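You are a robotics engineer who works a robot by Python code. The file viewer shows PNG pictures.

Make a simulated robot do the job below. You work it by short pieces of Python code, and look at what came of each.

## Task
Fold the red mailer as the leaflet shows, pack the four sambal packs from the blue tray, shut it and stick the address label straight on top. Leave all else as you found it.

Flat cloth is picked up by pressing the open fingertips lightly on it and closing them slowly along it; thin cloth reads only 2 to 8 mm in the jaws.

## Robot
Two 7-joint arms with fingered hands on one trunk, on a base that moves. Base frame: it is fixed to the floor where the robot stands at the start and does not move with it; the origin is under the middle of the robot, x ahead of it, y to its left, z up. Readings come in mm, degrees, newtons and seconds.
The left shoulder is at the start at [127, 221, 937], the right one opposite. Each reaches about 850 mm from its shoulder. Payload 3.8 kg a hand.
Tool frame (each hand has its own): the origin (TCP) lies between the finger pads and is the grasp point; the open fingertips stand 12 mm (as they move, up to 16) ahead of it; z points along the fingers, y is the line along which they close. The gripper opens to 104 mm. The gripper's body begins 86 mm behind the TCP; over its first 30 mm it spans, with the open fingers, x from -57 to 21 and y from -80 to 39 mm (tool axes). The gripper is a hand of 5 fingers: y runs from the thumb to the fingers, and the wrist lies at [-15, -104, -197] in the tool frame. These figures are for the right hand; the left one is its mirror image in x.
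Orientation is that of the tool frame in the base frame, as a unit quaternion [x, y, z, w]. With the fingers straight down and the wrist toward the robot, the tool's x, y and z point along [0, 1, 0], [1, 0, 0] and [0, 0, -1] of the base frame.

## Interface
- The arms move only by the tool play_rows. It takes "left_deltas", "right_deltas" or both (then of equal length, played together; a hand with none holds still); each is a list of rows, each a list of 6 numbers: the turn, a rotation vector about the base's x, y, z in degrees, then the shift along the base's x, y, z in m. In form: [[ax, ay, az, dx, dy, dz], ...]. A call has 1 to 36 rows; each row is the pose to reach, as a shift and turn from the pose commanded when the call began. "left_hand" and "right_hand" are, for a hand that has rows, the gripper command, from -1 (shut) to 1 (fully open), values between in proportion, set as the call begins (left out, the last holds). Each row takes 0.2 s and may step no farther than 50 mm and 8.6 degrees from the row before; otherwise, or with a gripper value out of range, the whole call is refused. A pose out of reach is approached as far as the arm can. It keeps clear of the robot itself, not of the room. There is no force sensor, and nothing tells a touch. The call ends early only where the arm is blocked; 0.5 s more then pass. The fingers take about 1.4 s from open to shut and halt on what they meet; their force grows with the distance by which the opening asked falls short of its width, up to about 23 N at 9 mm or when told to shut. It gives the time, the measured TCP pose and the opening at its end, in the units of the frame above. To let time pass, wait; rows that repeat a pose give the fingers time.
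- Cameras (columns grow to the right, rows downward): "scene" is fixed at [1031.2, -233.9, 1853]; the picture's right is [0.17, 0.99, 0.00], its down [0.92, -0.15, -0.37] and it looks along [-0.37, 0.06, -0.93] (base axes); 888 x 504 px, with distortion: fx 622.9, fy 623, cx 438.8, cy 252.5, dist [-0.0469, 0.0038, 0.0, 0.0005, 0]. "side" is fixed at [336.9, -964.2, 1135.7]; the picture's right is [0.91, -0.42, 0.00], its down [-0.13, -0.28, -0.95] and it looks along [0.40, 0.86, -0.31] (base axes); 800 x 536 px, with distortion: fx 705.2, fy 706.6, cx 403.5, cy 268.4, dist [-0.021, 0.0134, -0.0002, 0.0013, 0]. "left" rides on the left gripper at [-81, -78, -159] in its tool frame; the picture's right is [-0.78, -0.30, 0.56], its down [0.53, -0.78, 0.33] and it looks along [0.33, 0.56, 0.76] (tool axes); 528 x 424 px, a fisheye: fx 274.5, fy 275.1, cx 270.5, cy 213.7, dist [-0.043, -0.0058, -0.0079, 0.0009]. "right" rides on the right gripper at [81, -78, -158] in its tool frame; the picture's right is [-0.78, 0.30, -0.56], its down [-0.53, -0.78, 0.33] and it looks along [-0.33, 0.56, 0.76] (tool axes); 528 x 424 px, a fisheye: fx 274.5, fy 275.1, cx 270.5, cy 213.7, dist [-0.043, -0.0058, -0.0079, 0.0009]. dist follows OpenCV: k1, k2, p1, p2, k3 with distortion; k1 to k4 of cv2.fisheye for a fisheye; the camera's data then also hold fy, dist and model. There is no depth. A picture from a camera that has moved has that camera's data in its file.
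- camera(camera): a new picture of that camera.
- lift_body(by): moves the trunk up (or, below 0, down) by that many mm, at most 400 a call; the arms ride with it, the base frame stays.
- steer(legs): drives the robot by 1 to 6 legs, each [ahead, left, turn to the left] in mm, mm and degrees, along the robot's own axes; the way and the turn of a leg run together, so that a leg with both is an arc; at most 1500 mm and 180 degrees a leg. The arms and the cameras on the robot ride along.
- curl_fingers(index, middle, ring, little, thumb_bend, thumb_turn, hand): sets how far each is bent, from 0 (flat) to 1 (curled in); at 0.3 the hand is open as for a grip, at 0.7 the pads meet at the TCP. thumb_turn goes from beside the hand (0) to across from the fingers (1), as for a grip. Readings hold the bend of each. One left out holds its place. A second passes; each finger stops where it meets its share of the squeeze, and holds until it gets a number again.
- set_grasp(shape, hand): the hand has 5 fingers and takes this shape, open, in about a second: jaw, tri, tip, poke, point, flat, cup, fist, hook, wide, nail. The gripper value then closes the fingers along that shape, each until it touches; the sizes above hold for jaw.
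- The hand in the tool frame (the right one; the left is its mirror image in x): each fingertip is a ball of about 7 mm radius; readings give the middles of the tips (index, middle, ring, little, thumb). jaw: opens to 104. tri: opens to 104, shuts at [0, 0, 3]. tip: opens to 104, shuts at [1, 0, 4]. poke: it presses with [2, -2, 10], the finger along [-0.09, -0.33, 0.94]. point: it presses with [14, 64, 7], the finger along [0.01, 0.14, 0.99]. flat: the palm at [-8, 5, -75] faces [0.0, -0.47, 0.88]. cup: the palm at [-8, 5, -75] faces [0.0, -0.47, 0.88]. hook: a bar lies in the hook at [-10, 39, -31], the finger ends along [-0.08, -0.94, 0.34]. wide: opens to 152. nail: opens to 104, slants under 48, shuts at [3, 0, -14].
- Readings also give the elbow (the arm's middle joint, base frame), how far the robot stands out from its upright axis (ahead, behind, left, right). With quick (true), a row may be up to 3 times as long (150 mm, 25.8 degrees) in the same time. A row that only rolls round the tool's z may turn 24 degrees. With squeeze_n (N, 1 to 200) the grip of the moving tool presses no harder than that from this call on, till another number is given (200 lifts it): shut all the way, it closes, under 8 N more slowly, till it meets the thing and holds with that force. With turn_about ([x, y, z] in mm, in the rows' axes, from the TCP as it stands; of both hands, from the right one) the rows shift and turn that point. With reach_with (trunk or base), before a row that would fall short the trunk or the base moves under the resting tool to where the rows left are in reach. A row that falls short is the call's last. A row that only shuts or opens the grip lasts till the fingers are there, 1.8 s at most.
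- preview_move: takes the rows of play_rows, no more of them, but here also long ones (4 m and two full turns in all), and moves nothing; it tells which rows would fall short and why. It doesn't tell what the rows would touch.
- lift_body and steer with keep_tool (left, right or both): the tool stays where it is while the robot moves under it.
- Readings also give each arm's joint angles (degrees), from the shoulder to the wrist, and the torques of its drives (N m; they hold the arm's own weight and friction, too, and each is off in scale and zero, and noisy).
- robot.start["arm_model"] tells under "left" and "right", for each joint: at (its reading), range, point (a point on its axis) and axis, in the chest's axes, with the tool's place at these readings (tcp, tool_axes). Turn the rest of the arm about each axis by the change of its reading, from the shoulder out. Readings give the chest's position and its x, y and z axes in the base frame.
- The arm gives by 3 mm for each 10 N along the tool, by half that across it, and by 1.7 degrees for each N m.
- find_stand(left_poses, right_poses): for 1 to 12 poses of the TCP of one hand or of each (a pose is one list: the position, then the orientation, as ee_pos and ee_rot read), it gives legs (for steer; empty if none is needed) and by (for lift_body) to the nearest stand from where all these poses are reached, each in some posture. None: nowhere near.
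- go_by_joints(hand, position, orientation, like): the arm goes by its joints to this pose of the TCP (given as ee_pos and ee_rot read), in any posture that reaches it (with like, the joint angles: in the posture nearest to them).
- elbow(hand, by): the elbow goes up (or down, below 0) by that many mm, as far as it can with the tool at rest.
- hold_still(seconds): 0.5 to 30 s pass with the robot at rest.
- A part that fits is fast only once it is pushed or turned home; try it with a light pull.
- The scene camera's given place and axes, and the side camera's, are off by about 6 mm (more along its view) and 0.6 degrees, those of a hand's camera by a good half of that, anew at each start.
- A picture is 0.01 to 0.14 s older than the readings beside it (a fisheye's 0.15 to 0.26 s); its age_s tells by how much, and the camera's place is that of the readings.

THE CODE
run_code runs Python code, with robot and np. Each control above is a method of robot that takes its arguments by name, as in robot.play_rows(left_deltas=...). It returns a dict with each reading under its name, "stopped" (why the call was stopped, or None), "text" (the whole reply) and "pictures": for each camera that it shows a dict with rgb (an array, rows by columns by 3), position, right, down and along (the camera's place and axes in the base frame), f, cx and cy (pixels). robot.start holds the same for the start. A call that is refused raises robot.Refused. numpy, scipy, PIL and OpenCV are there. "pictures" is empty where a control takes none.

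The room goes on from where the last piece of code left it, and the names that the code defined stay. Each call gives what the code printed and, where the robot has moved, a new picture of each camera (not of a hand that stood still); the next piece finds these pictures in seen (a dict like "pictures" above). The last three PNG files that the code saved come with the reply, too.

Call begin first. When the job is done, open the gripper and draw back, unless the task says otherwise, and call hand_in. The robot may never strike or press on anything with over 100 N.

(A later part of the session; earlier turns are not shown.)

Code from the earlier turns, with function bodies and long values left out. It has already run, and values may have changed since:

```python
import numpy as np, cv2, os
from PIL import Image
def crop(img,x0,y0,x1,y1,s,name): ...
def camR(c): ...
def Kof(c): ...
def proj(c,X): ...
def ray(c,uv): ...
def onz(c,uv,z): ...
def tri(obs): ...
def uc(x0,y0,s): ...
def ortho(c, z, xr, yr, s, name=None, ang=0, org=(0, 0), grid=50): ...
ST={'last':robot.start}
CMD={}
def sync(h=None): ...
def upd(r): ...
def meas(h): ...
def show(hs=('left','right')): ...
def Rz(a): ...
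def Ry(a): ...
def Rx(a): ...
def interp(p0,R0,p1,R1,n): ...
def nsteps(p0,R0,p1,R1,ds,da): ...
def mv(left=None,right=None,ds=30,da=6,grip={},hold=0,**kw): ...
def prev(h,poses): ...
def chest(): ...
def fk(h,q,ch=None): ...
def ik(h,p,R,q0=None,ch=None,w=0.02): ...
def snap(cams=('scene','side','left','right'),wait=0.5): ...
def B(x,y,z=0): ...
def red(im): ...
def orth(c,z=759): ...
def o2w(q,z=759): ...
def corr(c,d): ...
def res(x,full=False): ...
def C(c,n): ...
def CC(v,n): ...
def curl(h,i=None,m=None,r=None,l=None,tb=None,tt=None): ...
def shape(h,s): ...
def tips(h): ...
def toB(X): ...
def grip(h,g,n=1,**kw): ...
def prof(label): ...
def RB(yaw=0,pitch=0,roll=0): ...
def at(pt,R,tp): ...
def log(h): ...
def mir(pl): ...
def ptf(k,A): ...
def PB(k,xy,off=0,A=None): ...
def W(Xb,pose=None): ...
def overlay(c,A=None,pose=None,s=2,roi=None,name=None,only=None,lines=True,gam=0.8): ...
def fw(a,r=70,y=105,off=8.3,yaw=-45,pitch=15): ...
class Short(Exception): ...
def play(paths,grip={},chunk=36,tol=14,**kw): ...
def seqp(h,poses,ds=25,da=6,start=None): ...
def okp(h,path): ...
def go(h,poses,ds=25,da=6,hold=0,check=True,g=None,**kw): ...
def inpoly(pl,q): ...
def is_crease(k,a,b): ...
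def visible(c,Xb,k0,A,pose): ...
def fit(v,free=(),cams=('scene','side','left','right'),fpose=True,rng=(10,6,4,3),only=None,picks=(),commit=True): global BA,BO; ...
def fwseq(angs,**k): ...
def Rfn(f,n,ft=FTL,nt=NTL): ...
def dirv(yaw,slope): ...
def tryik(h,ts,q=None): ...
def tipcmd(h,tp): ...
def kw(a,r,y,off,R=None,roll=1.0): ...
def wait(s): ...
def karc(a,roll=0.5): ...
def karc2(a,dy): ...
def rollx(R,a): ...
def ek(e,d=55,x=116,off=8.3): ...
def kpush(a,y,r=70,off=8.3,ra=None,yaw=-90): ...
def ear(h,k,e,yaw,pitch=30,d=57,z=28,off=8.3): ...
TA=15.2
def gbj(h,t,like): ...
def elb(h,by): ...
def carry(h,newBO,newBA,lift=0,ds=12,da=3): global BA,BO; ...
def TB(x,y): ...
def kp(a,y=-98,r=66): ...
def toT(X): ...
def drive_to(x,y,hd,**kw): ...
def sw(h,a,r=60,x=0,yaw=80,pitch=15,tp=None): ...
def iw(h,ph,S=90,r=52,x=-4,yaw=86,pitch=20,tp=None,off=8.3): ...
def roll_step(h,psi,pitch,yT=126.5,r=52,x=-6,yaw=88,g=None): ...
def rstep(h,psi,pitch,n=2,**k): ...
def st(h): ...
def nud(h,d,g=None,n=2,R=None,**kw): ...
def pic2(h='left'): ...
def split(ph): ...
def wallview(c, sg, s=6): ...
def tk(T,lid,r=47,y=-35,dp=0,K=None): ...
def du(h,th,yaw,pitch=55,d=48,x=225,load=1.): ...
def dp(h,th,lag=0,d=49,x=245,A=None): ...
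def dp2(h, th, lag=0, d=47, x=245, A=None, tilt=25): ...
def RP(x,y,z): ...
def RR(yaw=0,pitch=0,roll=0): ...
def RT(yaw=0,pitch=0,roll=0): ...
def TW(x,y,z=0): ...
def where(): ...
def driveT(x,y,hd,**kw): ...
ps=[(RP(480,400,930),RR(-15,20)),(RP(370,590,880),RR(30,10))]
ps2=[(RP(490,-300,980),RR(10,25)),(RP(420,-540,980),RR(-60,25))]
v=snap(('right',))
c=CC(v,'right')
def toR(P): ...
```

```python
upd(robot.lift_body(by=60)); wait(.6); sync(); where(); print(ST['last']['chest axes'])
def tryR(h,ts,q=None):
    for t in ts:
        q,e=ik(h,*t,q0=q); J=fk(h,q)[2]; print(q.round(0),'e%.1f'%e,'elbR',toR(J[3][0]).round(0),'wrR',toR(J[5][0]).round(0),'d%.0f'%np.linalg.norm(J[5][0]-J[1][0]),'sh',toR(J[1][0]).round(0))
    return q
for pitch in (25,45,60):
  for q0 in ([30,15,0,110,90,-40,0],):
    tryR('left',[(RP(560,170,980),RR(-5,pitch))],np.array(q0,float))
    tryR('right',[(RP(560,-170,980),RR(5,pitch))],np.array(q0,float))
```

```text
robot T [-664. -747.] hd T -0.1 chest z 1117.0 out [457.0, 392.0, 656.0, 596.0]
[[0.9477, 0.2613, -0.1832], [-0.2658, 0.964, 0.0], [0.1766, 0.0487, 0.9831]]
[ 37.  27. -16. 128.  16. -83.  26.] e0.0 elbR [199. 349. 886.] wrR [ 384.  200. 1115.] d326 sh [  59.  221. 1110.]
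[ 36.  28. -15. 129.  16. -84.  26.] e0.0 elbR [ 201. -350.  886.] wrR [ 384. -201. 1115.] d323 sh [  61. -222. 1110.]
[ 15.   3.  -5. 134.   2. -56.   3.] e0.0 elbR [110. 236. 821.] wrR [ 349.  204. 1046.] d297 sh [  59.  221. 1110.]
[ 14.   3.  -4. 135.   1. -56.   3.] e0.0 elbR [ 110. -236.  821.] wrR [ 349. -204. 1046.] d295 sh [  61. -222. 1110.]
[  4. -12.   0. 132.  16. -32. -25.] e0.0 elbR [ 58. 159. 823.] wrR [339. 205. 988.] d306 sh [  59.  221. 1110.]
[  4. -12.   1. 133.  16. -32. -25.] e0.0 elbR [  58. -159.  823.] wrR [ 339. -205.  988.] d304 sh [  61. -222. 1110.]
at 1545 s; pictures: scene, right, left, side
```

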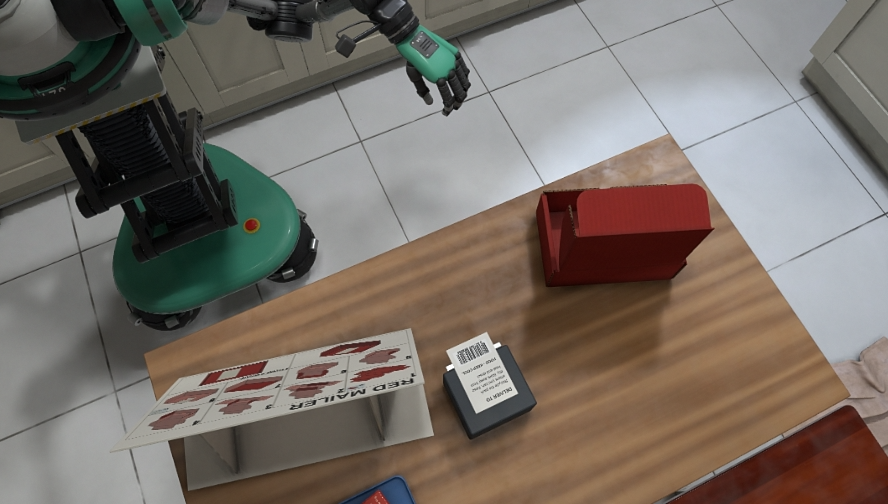

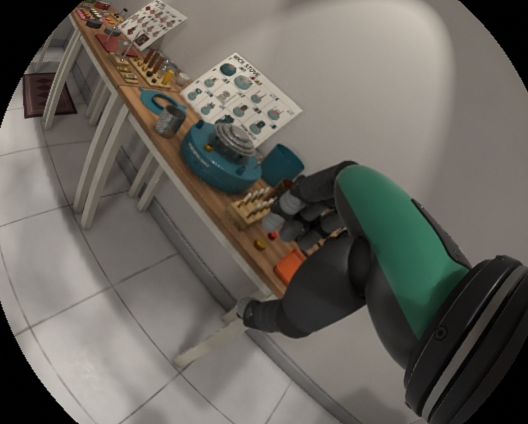

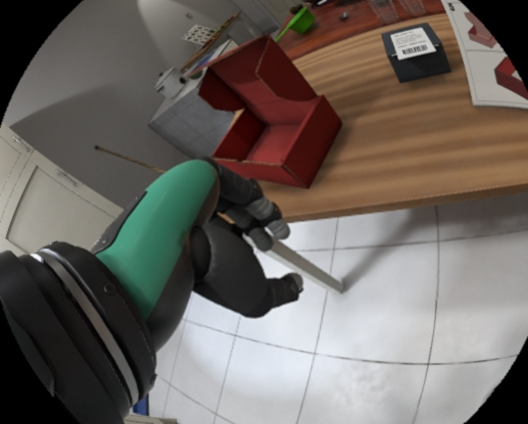

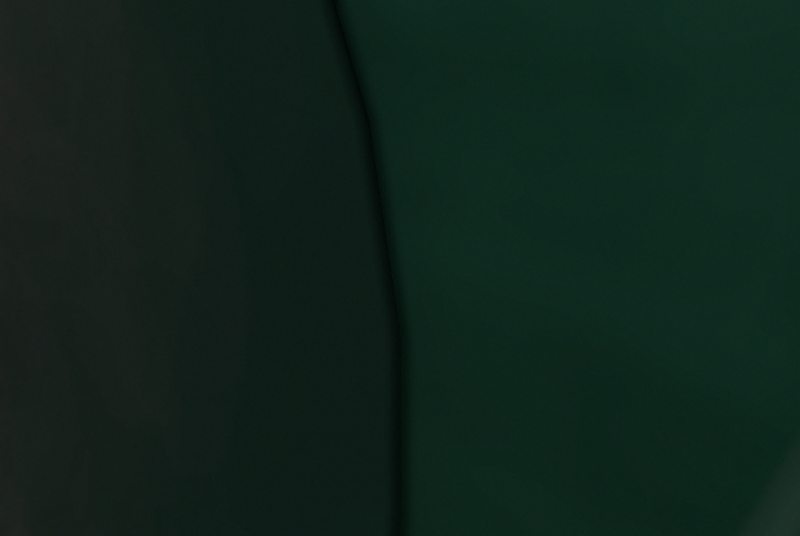

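```python
driveT(-720,-747,0)
def TRV(h): 
    sg=1 if h=='left' else -1
    return (RP(540,sg*190,980),RR(-sg*5,40))
go('left',[(RP(480,420,960),RR(5,25)),TRV('left')])
go('right',[(RP(500,-400,1000),RR(-20,30)),TRV('right')])
show(); where()
for h in ('left','right'): print(toR(ST['last'][h+'_elbow']))
```

```text
[110.5, -812.1, 15.5]
robot T [-721. -746.] hd T 0.3 chest z 1116.7 out [457.0, 358.0, 656.0, 596.0]
left p [ 577.2 -483.7  977.9] err [-2.9  1.  -2.1] rerr [-0.1  0.1 -0.2] w 26.5 q [ 15.  23.  -5. 139.   7. -63.  19.] elb [ 130. -463.  843.]
right p [ 680.9 -851.3  978.7] err [-0.7 -0.4 -1.3] rerr [-0.1 -0.1  0. ] w 51.9 q [ 16.  26.  -7. 139.   6. -63.  23.] elb [  318. -1116.   847.]
robot T [-721. -746.] hd T 0.3 chest z 1116.4 out [583.0, 358.0, 401.0, 414.0]
[112.  331.1 843.1]
[ 118.3 -348.   846.9]
at 1555 s; pictures: scene, right, left, side
```

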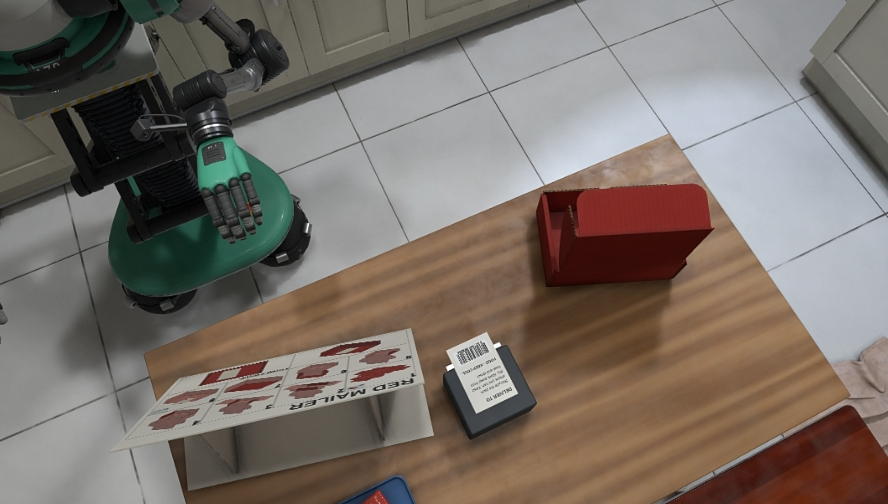

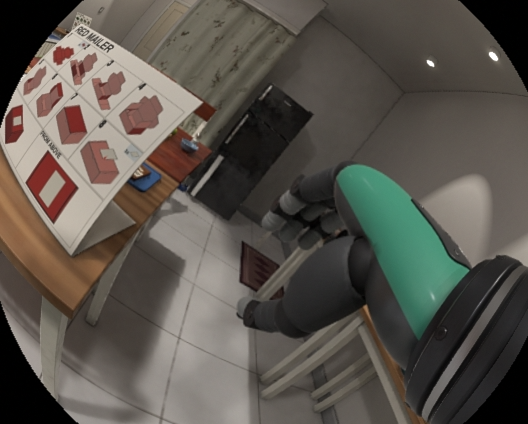

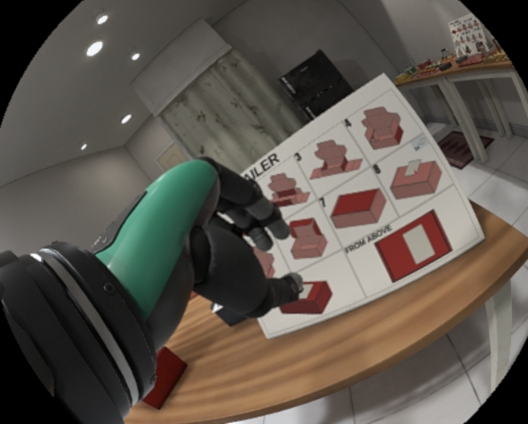

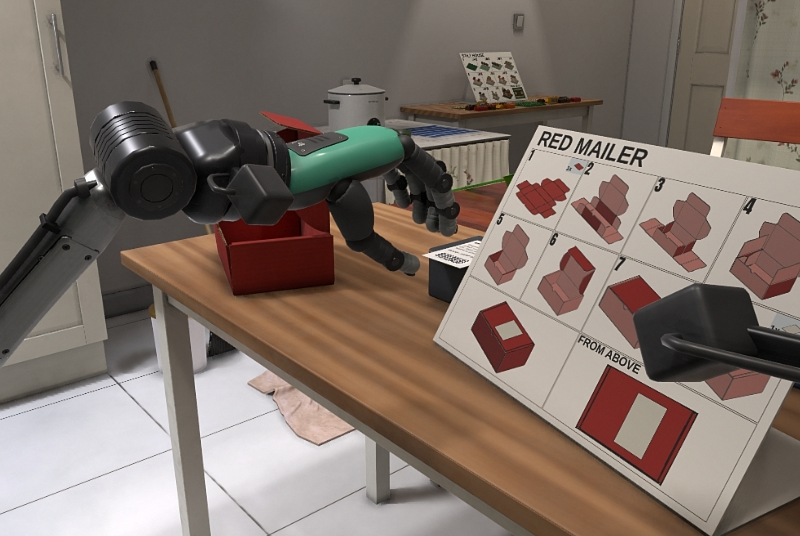

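```python
elb('left',-22); elb('right',-25); where()
driveT(-720,-1215,0)
driveT(-250,-1215,0)
v=snap(('right','left'))
Image.fromarray(v['right']['rgb']).resize((1320,1060),Image.BICUBIC).save('a.png')
Image.fromarray(v['left']['rgb']).resize((1320,1060),Image.BICUBIC).save('b.png')
```

```text
left p [ 577.2 -483.9  977.8] err [-2.9  0.8 -2.2] rerr [-0.1  0.2 -0.3] w 26.5 q [ 14.   9.  -1. 139.   7. -65.   5.] elb [ 146. -526.  825.]
right p [ 680.5 -851.4  978.9] err [-1.1 -0.5 -1.1] rerr [ 0.  -0.2  0. ] w 51.9 q [ 15.  12.  -3. 139.   6. -65.   9.] elb [  294. -1057.   826.]
robot T [-721. -746.] hd T 0.3 chest z 1116.3 out [582.0, 358.0, 362.0, 339.0]
[237.6, -1267.5, 15.4]
robot T [ -718. -1218.] hd T 0.2 chest z 1116.9 out [582.0, 358.0, 332.0, 340.0]
[680.2, -1139.8, 15.8]
robot T [ -257. -1211.] hd T 0.6 chest z 1116.9 out [582.0, 385.0, 331.0, 340.0]
at 1567 s; pictures: scene, right, left, side, a.png, b.png
```

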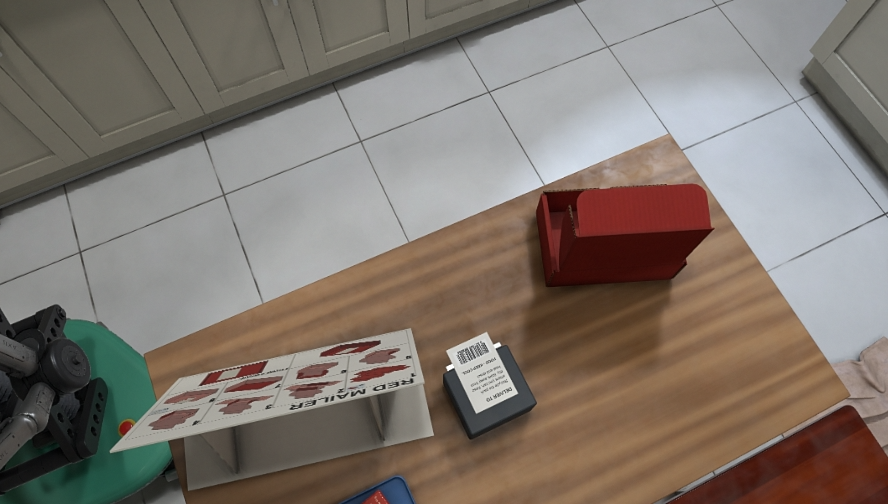

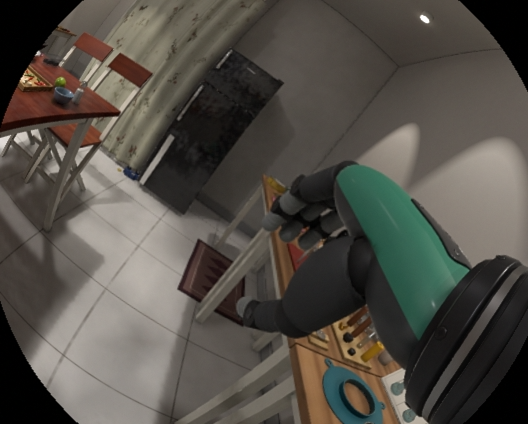

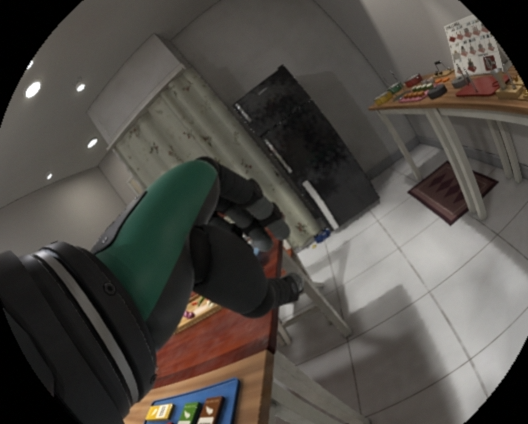

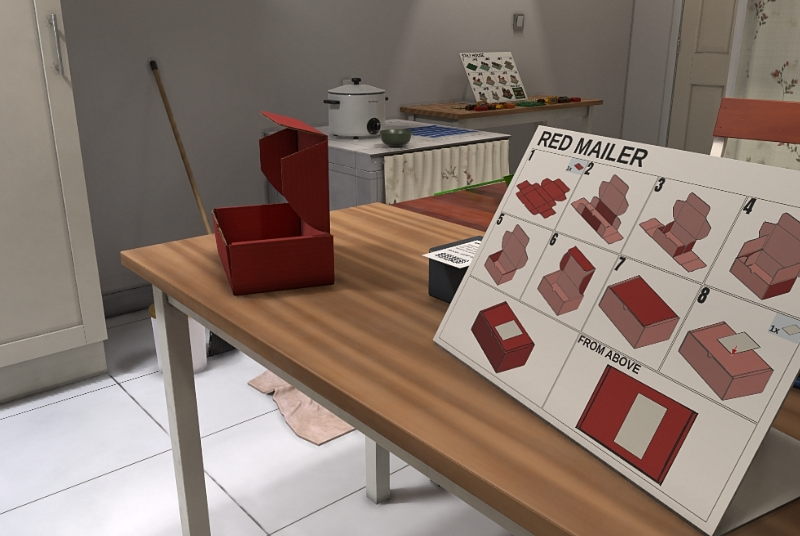

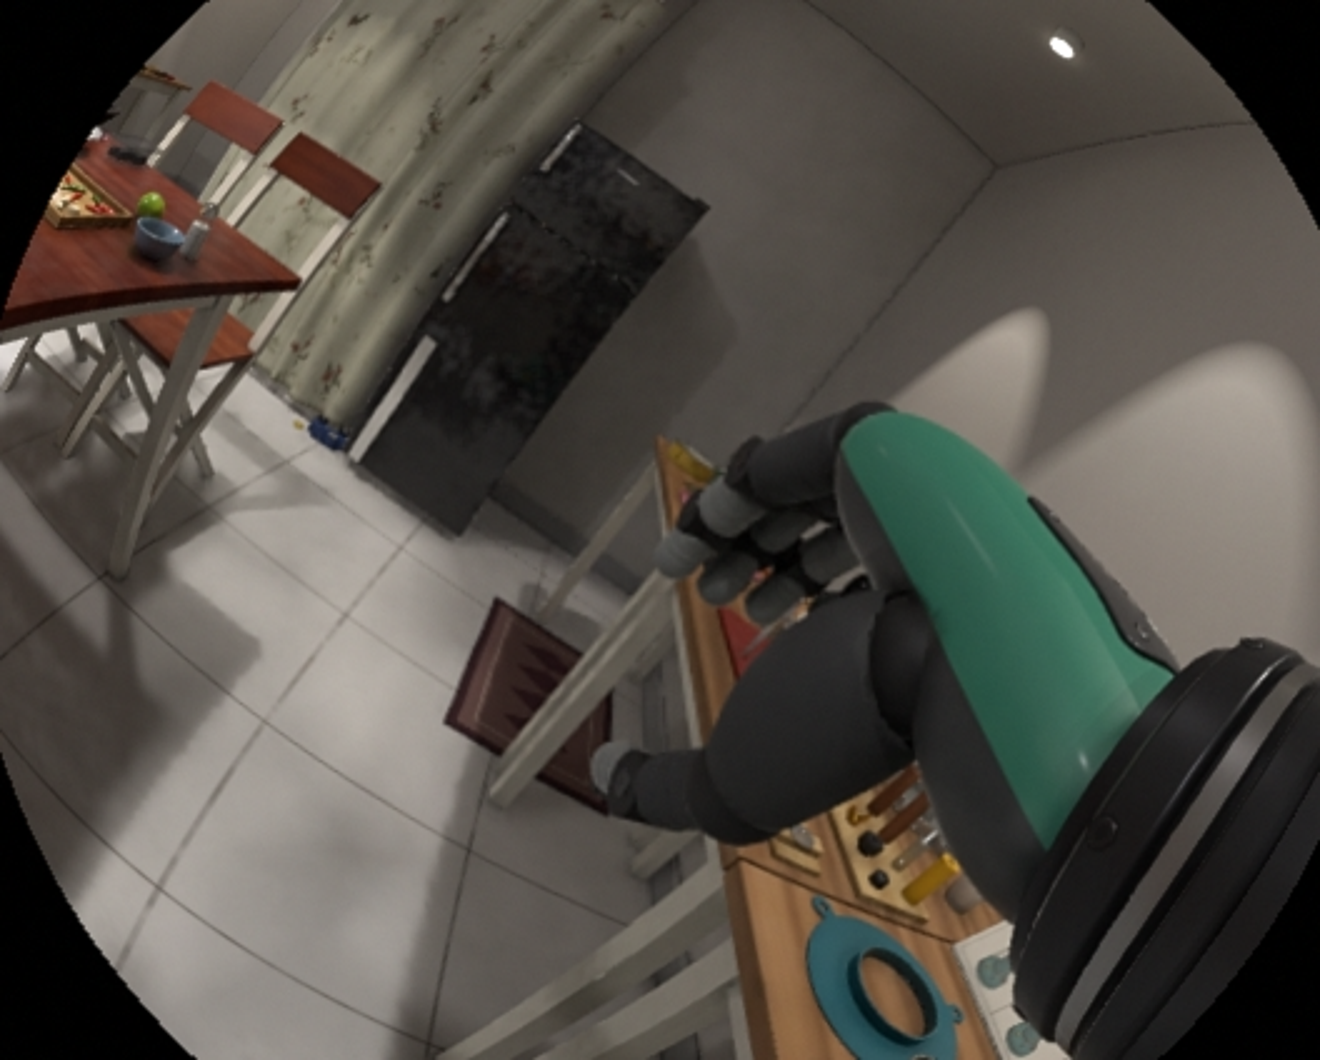

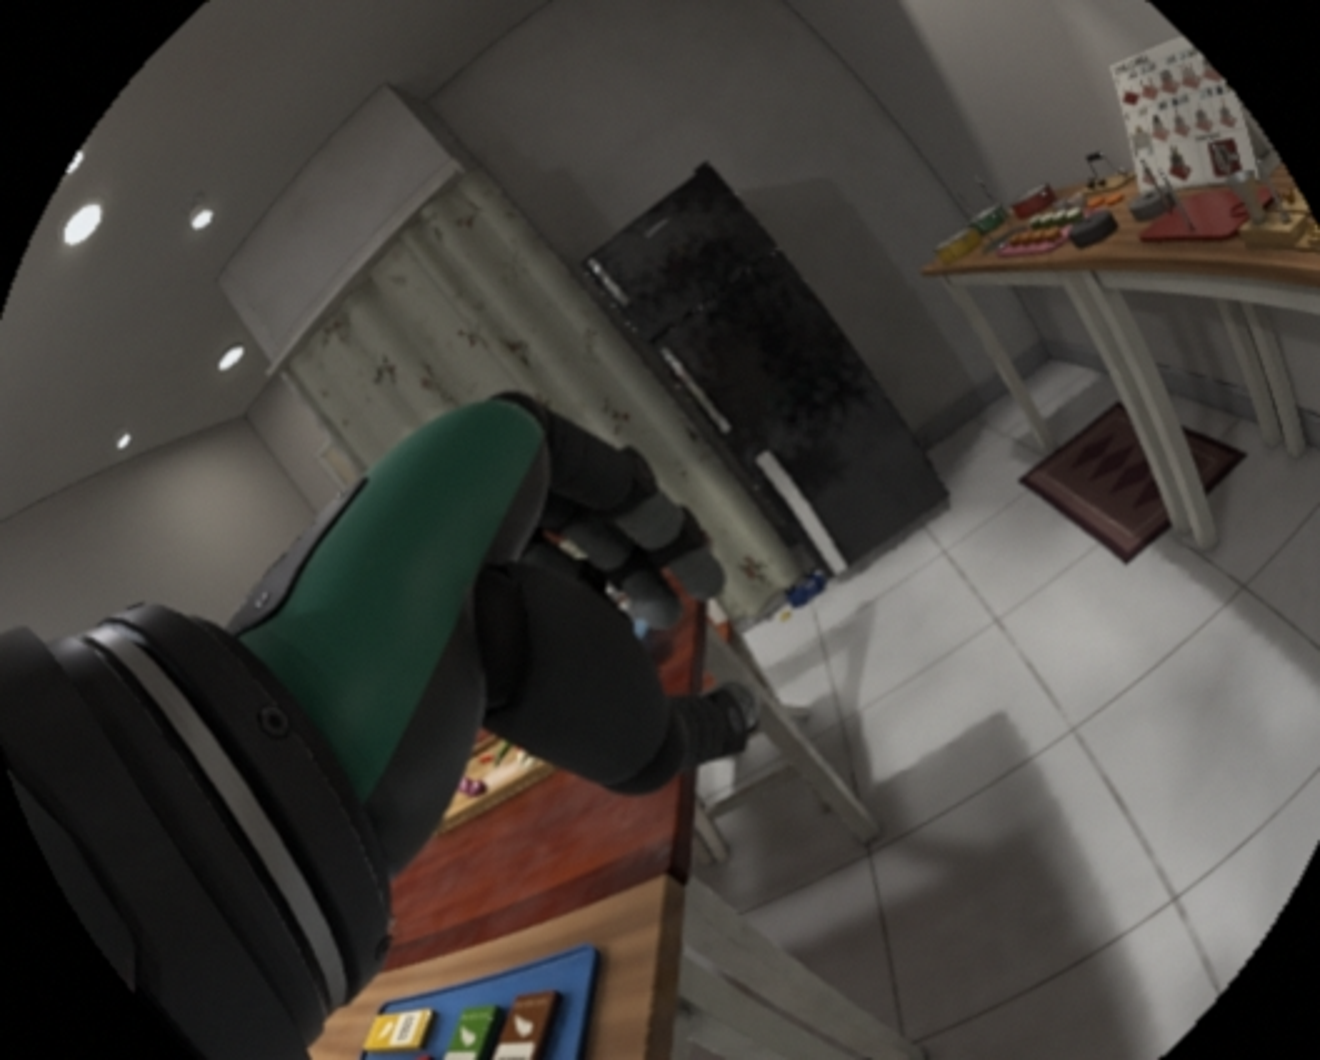

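```python
driveT(430,-1205,0)
driveT(430,-1205,30)
def tryT(h,ts,q=None):
    for t in ts:
        q,e=ik(h,*t,q0=q); J=fk(h,q)[2]; print(q.round(0),'e%.1f'%e,'elbT',toT(J[3][0]).round(0),'wrT',toT(J[5][0]).round(0),'d%.0f'%np.linalg.norm(J[5][0]-J[1][0]))
    return q
print('shoulder',toT(fk('left',np.array(ST['last']['left_joint angles']))[2][1][0]))
ps=[(TW(640,-680,240),RT(60,25)),(TW(480,-600,220),RT(85,5)),(TW(400,-600,190),RT(90,-10))]
tryT('left',ps)
for p,R in ps: print(toT(p+R.apply([-81,-78,-159])).round(0),(Rz(-TA)*R).apply([.33,.56,.76]))
```

```text
[1352.1, -955.8, 15.3]
robot T [  440. -1210.] hd T 0.1 chest z 1117.8 out [582.0, 357.0, 330.0, 340.0]
[1341.3, -955.7, 45.2]
robot T [  429. -1207.] hd T 30.0 chest z 1116.5 out [582.0, 369.0, 359.0, 362.0]
shoulder [ 372.  -981.8  346.8]
[  28.   14.   10.  144.  -10. -108.   14.] e15.4 elbT [ 431. -862.   85.] wrT [ 554. -815.  387.] d250
[  46.    0.   43.  138.  -32. -115.  -18.] e0.0 elbT [ 524. -869.  123.] wrT [ 454. -719.  407.] d282
[  63.    1.   61.  130.  -49. -115.  -40.] e0.0 elbT [ 565. -834.  182.] wrT [ 385. -669.  402.] d318
[ 641. -840.  351.] [ 0.1  0.9 -0.5]
[ 553. -698.  372.] [-0.3  0.7 -0.7]
[ 481. -649.  360.] [-0.3  0.4 -0.8]
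at 1576 s; pictures: scene, right, left, side
```

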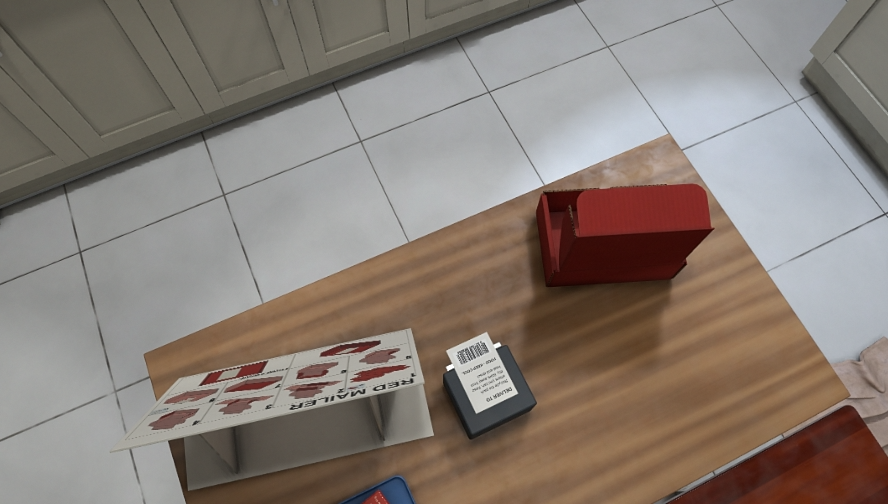

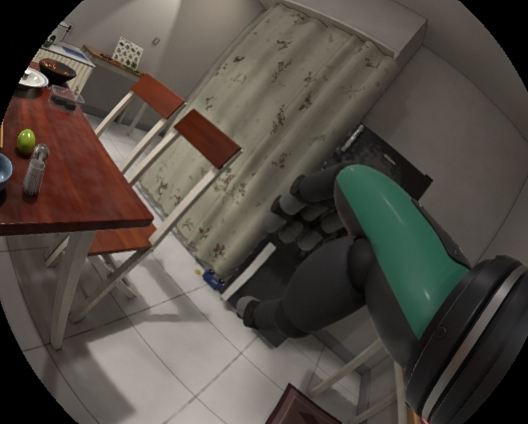

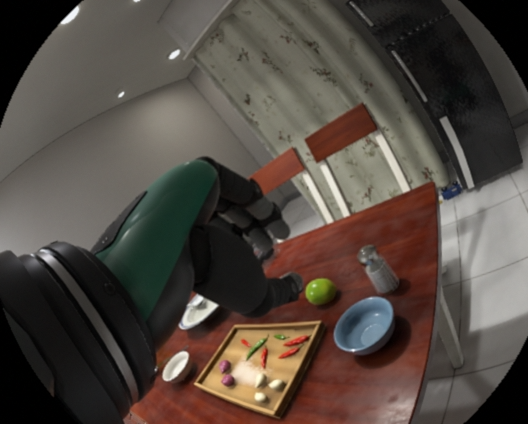

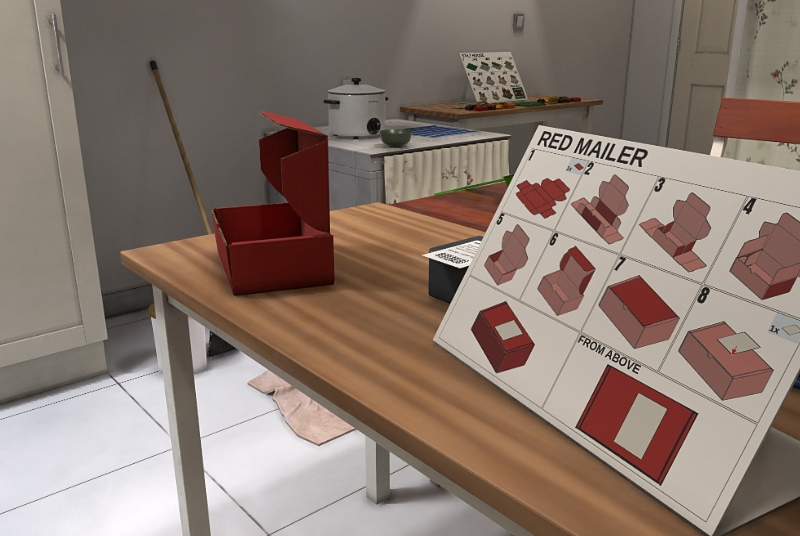

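```python
ps=[(TW(760,-700,220),RT(35,25)),(TW(600,-620,190),RT(45,10)),(TW(450,-600,170),RT(55,5)),(TW(360,-600,160),RT(60,5))]
tryT('left',ps)
print(); 
for q0 in ([20,40,20,130,0,-80,0],[0,70,30,130,20,-80,20],[30,90,-20,130,60,-80,20]):
    tryT('left',ps[-1:],np.array(q0,float))
print(toT(CMD['left'][0]))
```

```text
[ 28.  13.   6. 133.   9. -89.   7.] e0.0 elbT [ 433. -865.   84.] wrT [ 606. -790.  355.] d302
[  23.   19.   33.  133.   23. -106.   -2.] e0.0 elbT [ 387. -846.   87.] wrT [ 492. -706.  366.] d301
[  15.   18.   59.  136.   30. -113.  -13.] e0.0 elbT [ 347. -865.   79.] wrT [ 368. -691.  357.] d291
[  12.   17.   76.  134.   35. -114.  -21.] e0.0 elbT [ 328. -879.   76.] wrT [ 286. -697.  347.] d297

[  11.   17.   76.  134.   36. -113.  -20.] e0.0 elbT [ 322. -880.   76.] wrT [ 286. -697.  347.] d297
[-13.  22.  77. 134.  52. -99.  -4.] e0.0 elbT [ 219. -912.  107.] wrT [ 286. -697.  347.] d297
[105. 147. -90. 133.  77. -56.  19.] e9.6 elbT [  82. -937.  331.] wrT [ 296. -687.  353.] d305
[ 798.6 -767.5  216. ]
at 1576 s; pictures: none, as the robot has not moved
```

```python
upd(robot.lift_body(by=90)); wait(.6); sync(); where()
ps=[(TW(740,-700,260),RT(35,25)),(TW(600,-620,200),RT(45,10)),(TW(450,-600,170),RT(55,5)),(TW(370,-600,160),RT(60,5))]
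tryT('left',ps)
go('left',ps,hold=1); show('left'); print(toT(ST['last']['left_elbow']))
v=snap(('left','scene','side'),wait=1); vT1=v
Image.fromarray(v['left']['rgb']).resize((1584,1272),Image.BICUBIC).save('a.png')
```

```text
robot T [  429. -1207.] hd T 30.0 chest z 1210.7 out [582.0, 369.0, 359.0, 362.0]
[ 12.  17.   6. 130.  11. -76.  10.] e0.0 elbT [ 362. -887.  173.] wrT [ 586. -790.  395.] d318
[  3.  20.  29. 127.  23. -85.   3.] e0.0 elbT [ 306. -889.  175.] wrT [ 492. -706.  376.] d331
[-10.  15.  52. 130.  32. -87.  -6.] e0.0 elbT [ 256. -939.  172.] wrT [ 368. -691.  357.] d318
[-15.  10.  64. 130.  38. -85. -12.] e0.0 elbT [ 238. -972.  174.] wrT [ 296. -697.  347.] d319
left p [1124.5 -384.4  924.4] err [-0.5  1.1  1.9] rerr [ 0.3 -0.2 -0. ] w 26.5 q [-18.  12.  64. 130.  40. -83.  -9.] elb [1080. -780.  945.]
[ 222.9 -969.3  182.2]
at 1584 s; pictures: scene, right, left, side, a.png
```

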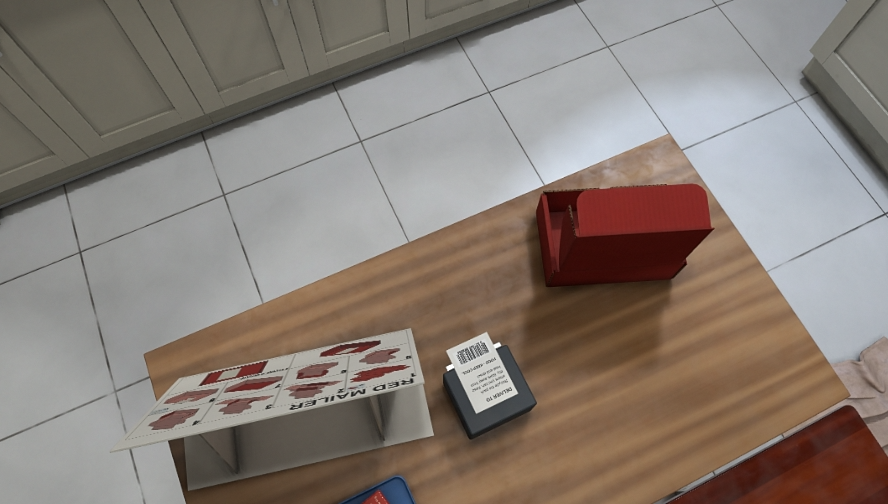

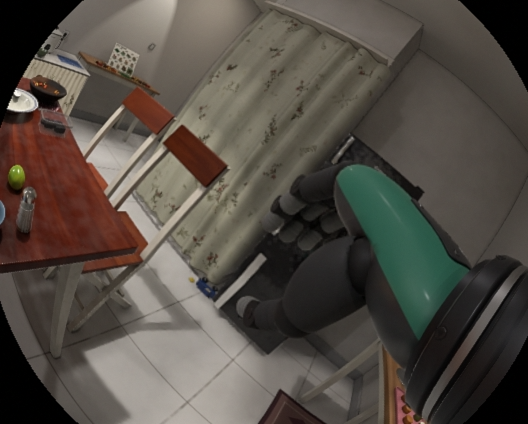

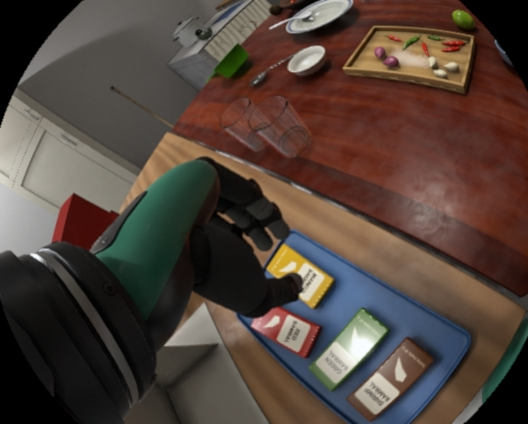

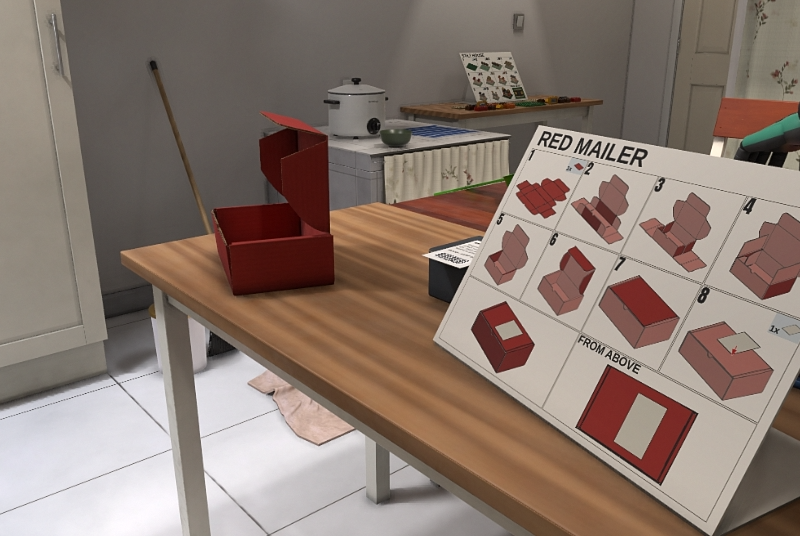

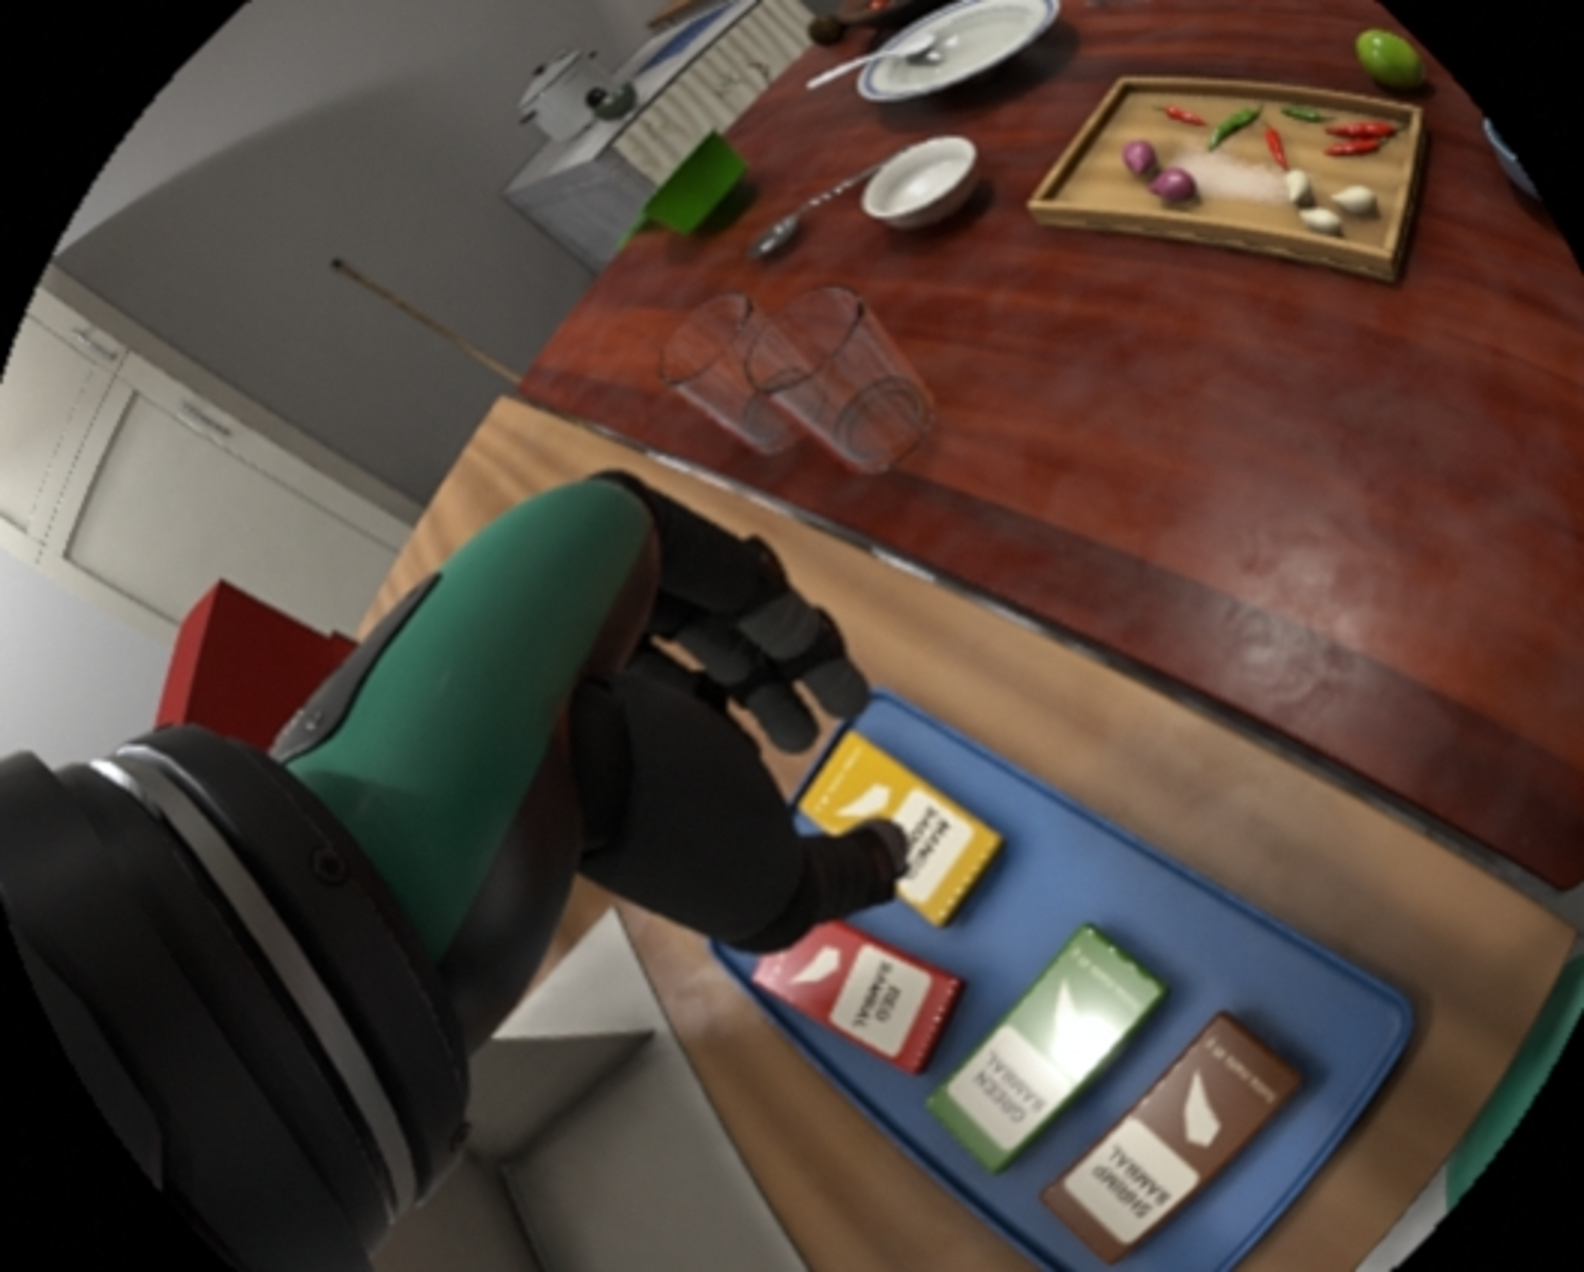

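```python
go('left',[(TW(350,-480,150),RT(60,-5))],hold=1,g=0.3); show('left')
vT2=snap(('left',),wait=1.5)
Image.fromarray(vT2['left']['rgb']).resize((1584,1272),Image.BICUBIC).save('a.png')
ps=[(TW(330,-560,110),RT(75,10))]
tryT('left',ps)
go('left',ps,hold=1); show('left')
vT3=snap(('left',),wait=1.5)
Image.fromarray(vT3['left']['rgb']).resize((1584,1272),Image.BICUBIC).save('b.png')
```

```text
left p [1074.3 -273.9  909.8] err [ 0.   1.1 -2.7] rerr [ 0.2 -0.1  0.2] w 65.9 q [ -8.  37.  57.  95.  41. -85. -12.] elb [1048. -658.  990.]
[-16.   5.  63. 122.  28. -68.  -6.] e0.0 elbT [ 243. -995.  171.] wrT [ 280. -689.  286.] d353
left p [1076.9 -355.8  872.9] err [1.  1.6 0.4] rerr [ 0.2 -0.  -0.1] w 65.9 q [-17.   6.  63. 122.  28. -68.  -4.] elb [1102. -800.  932.]
at 1590 s; pictures: scene, left, side, a.png, b.png
```

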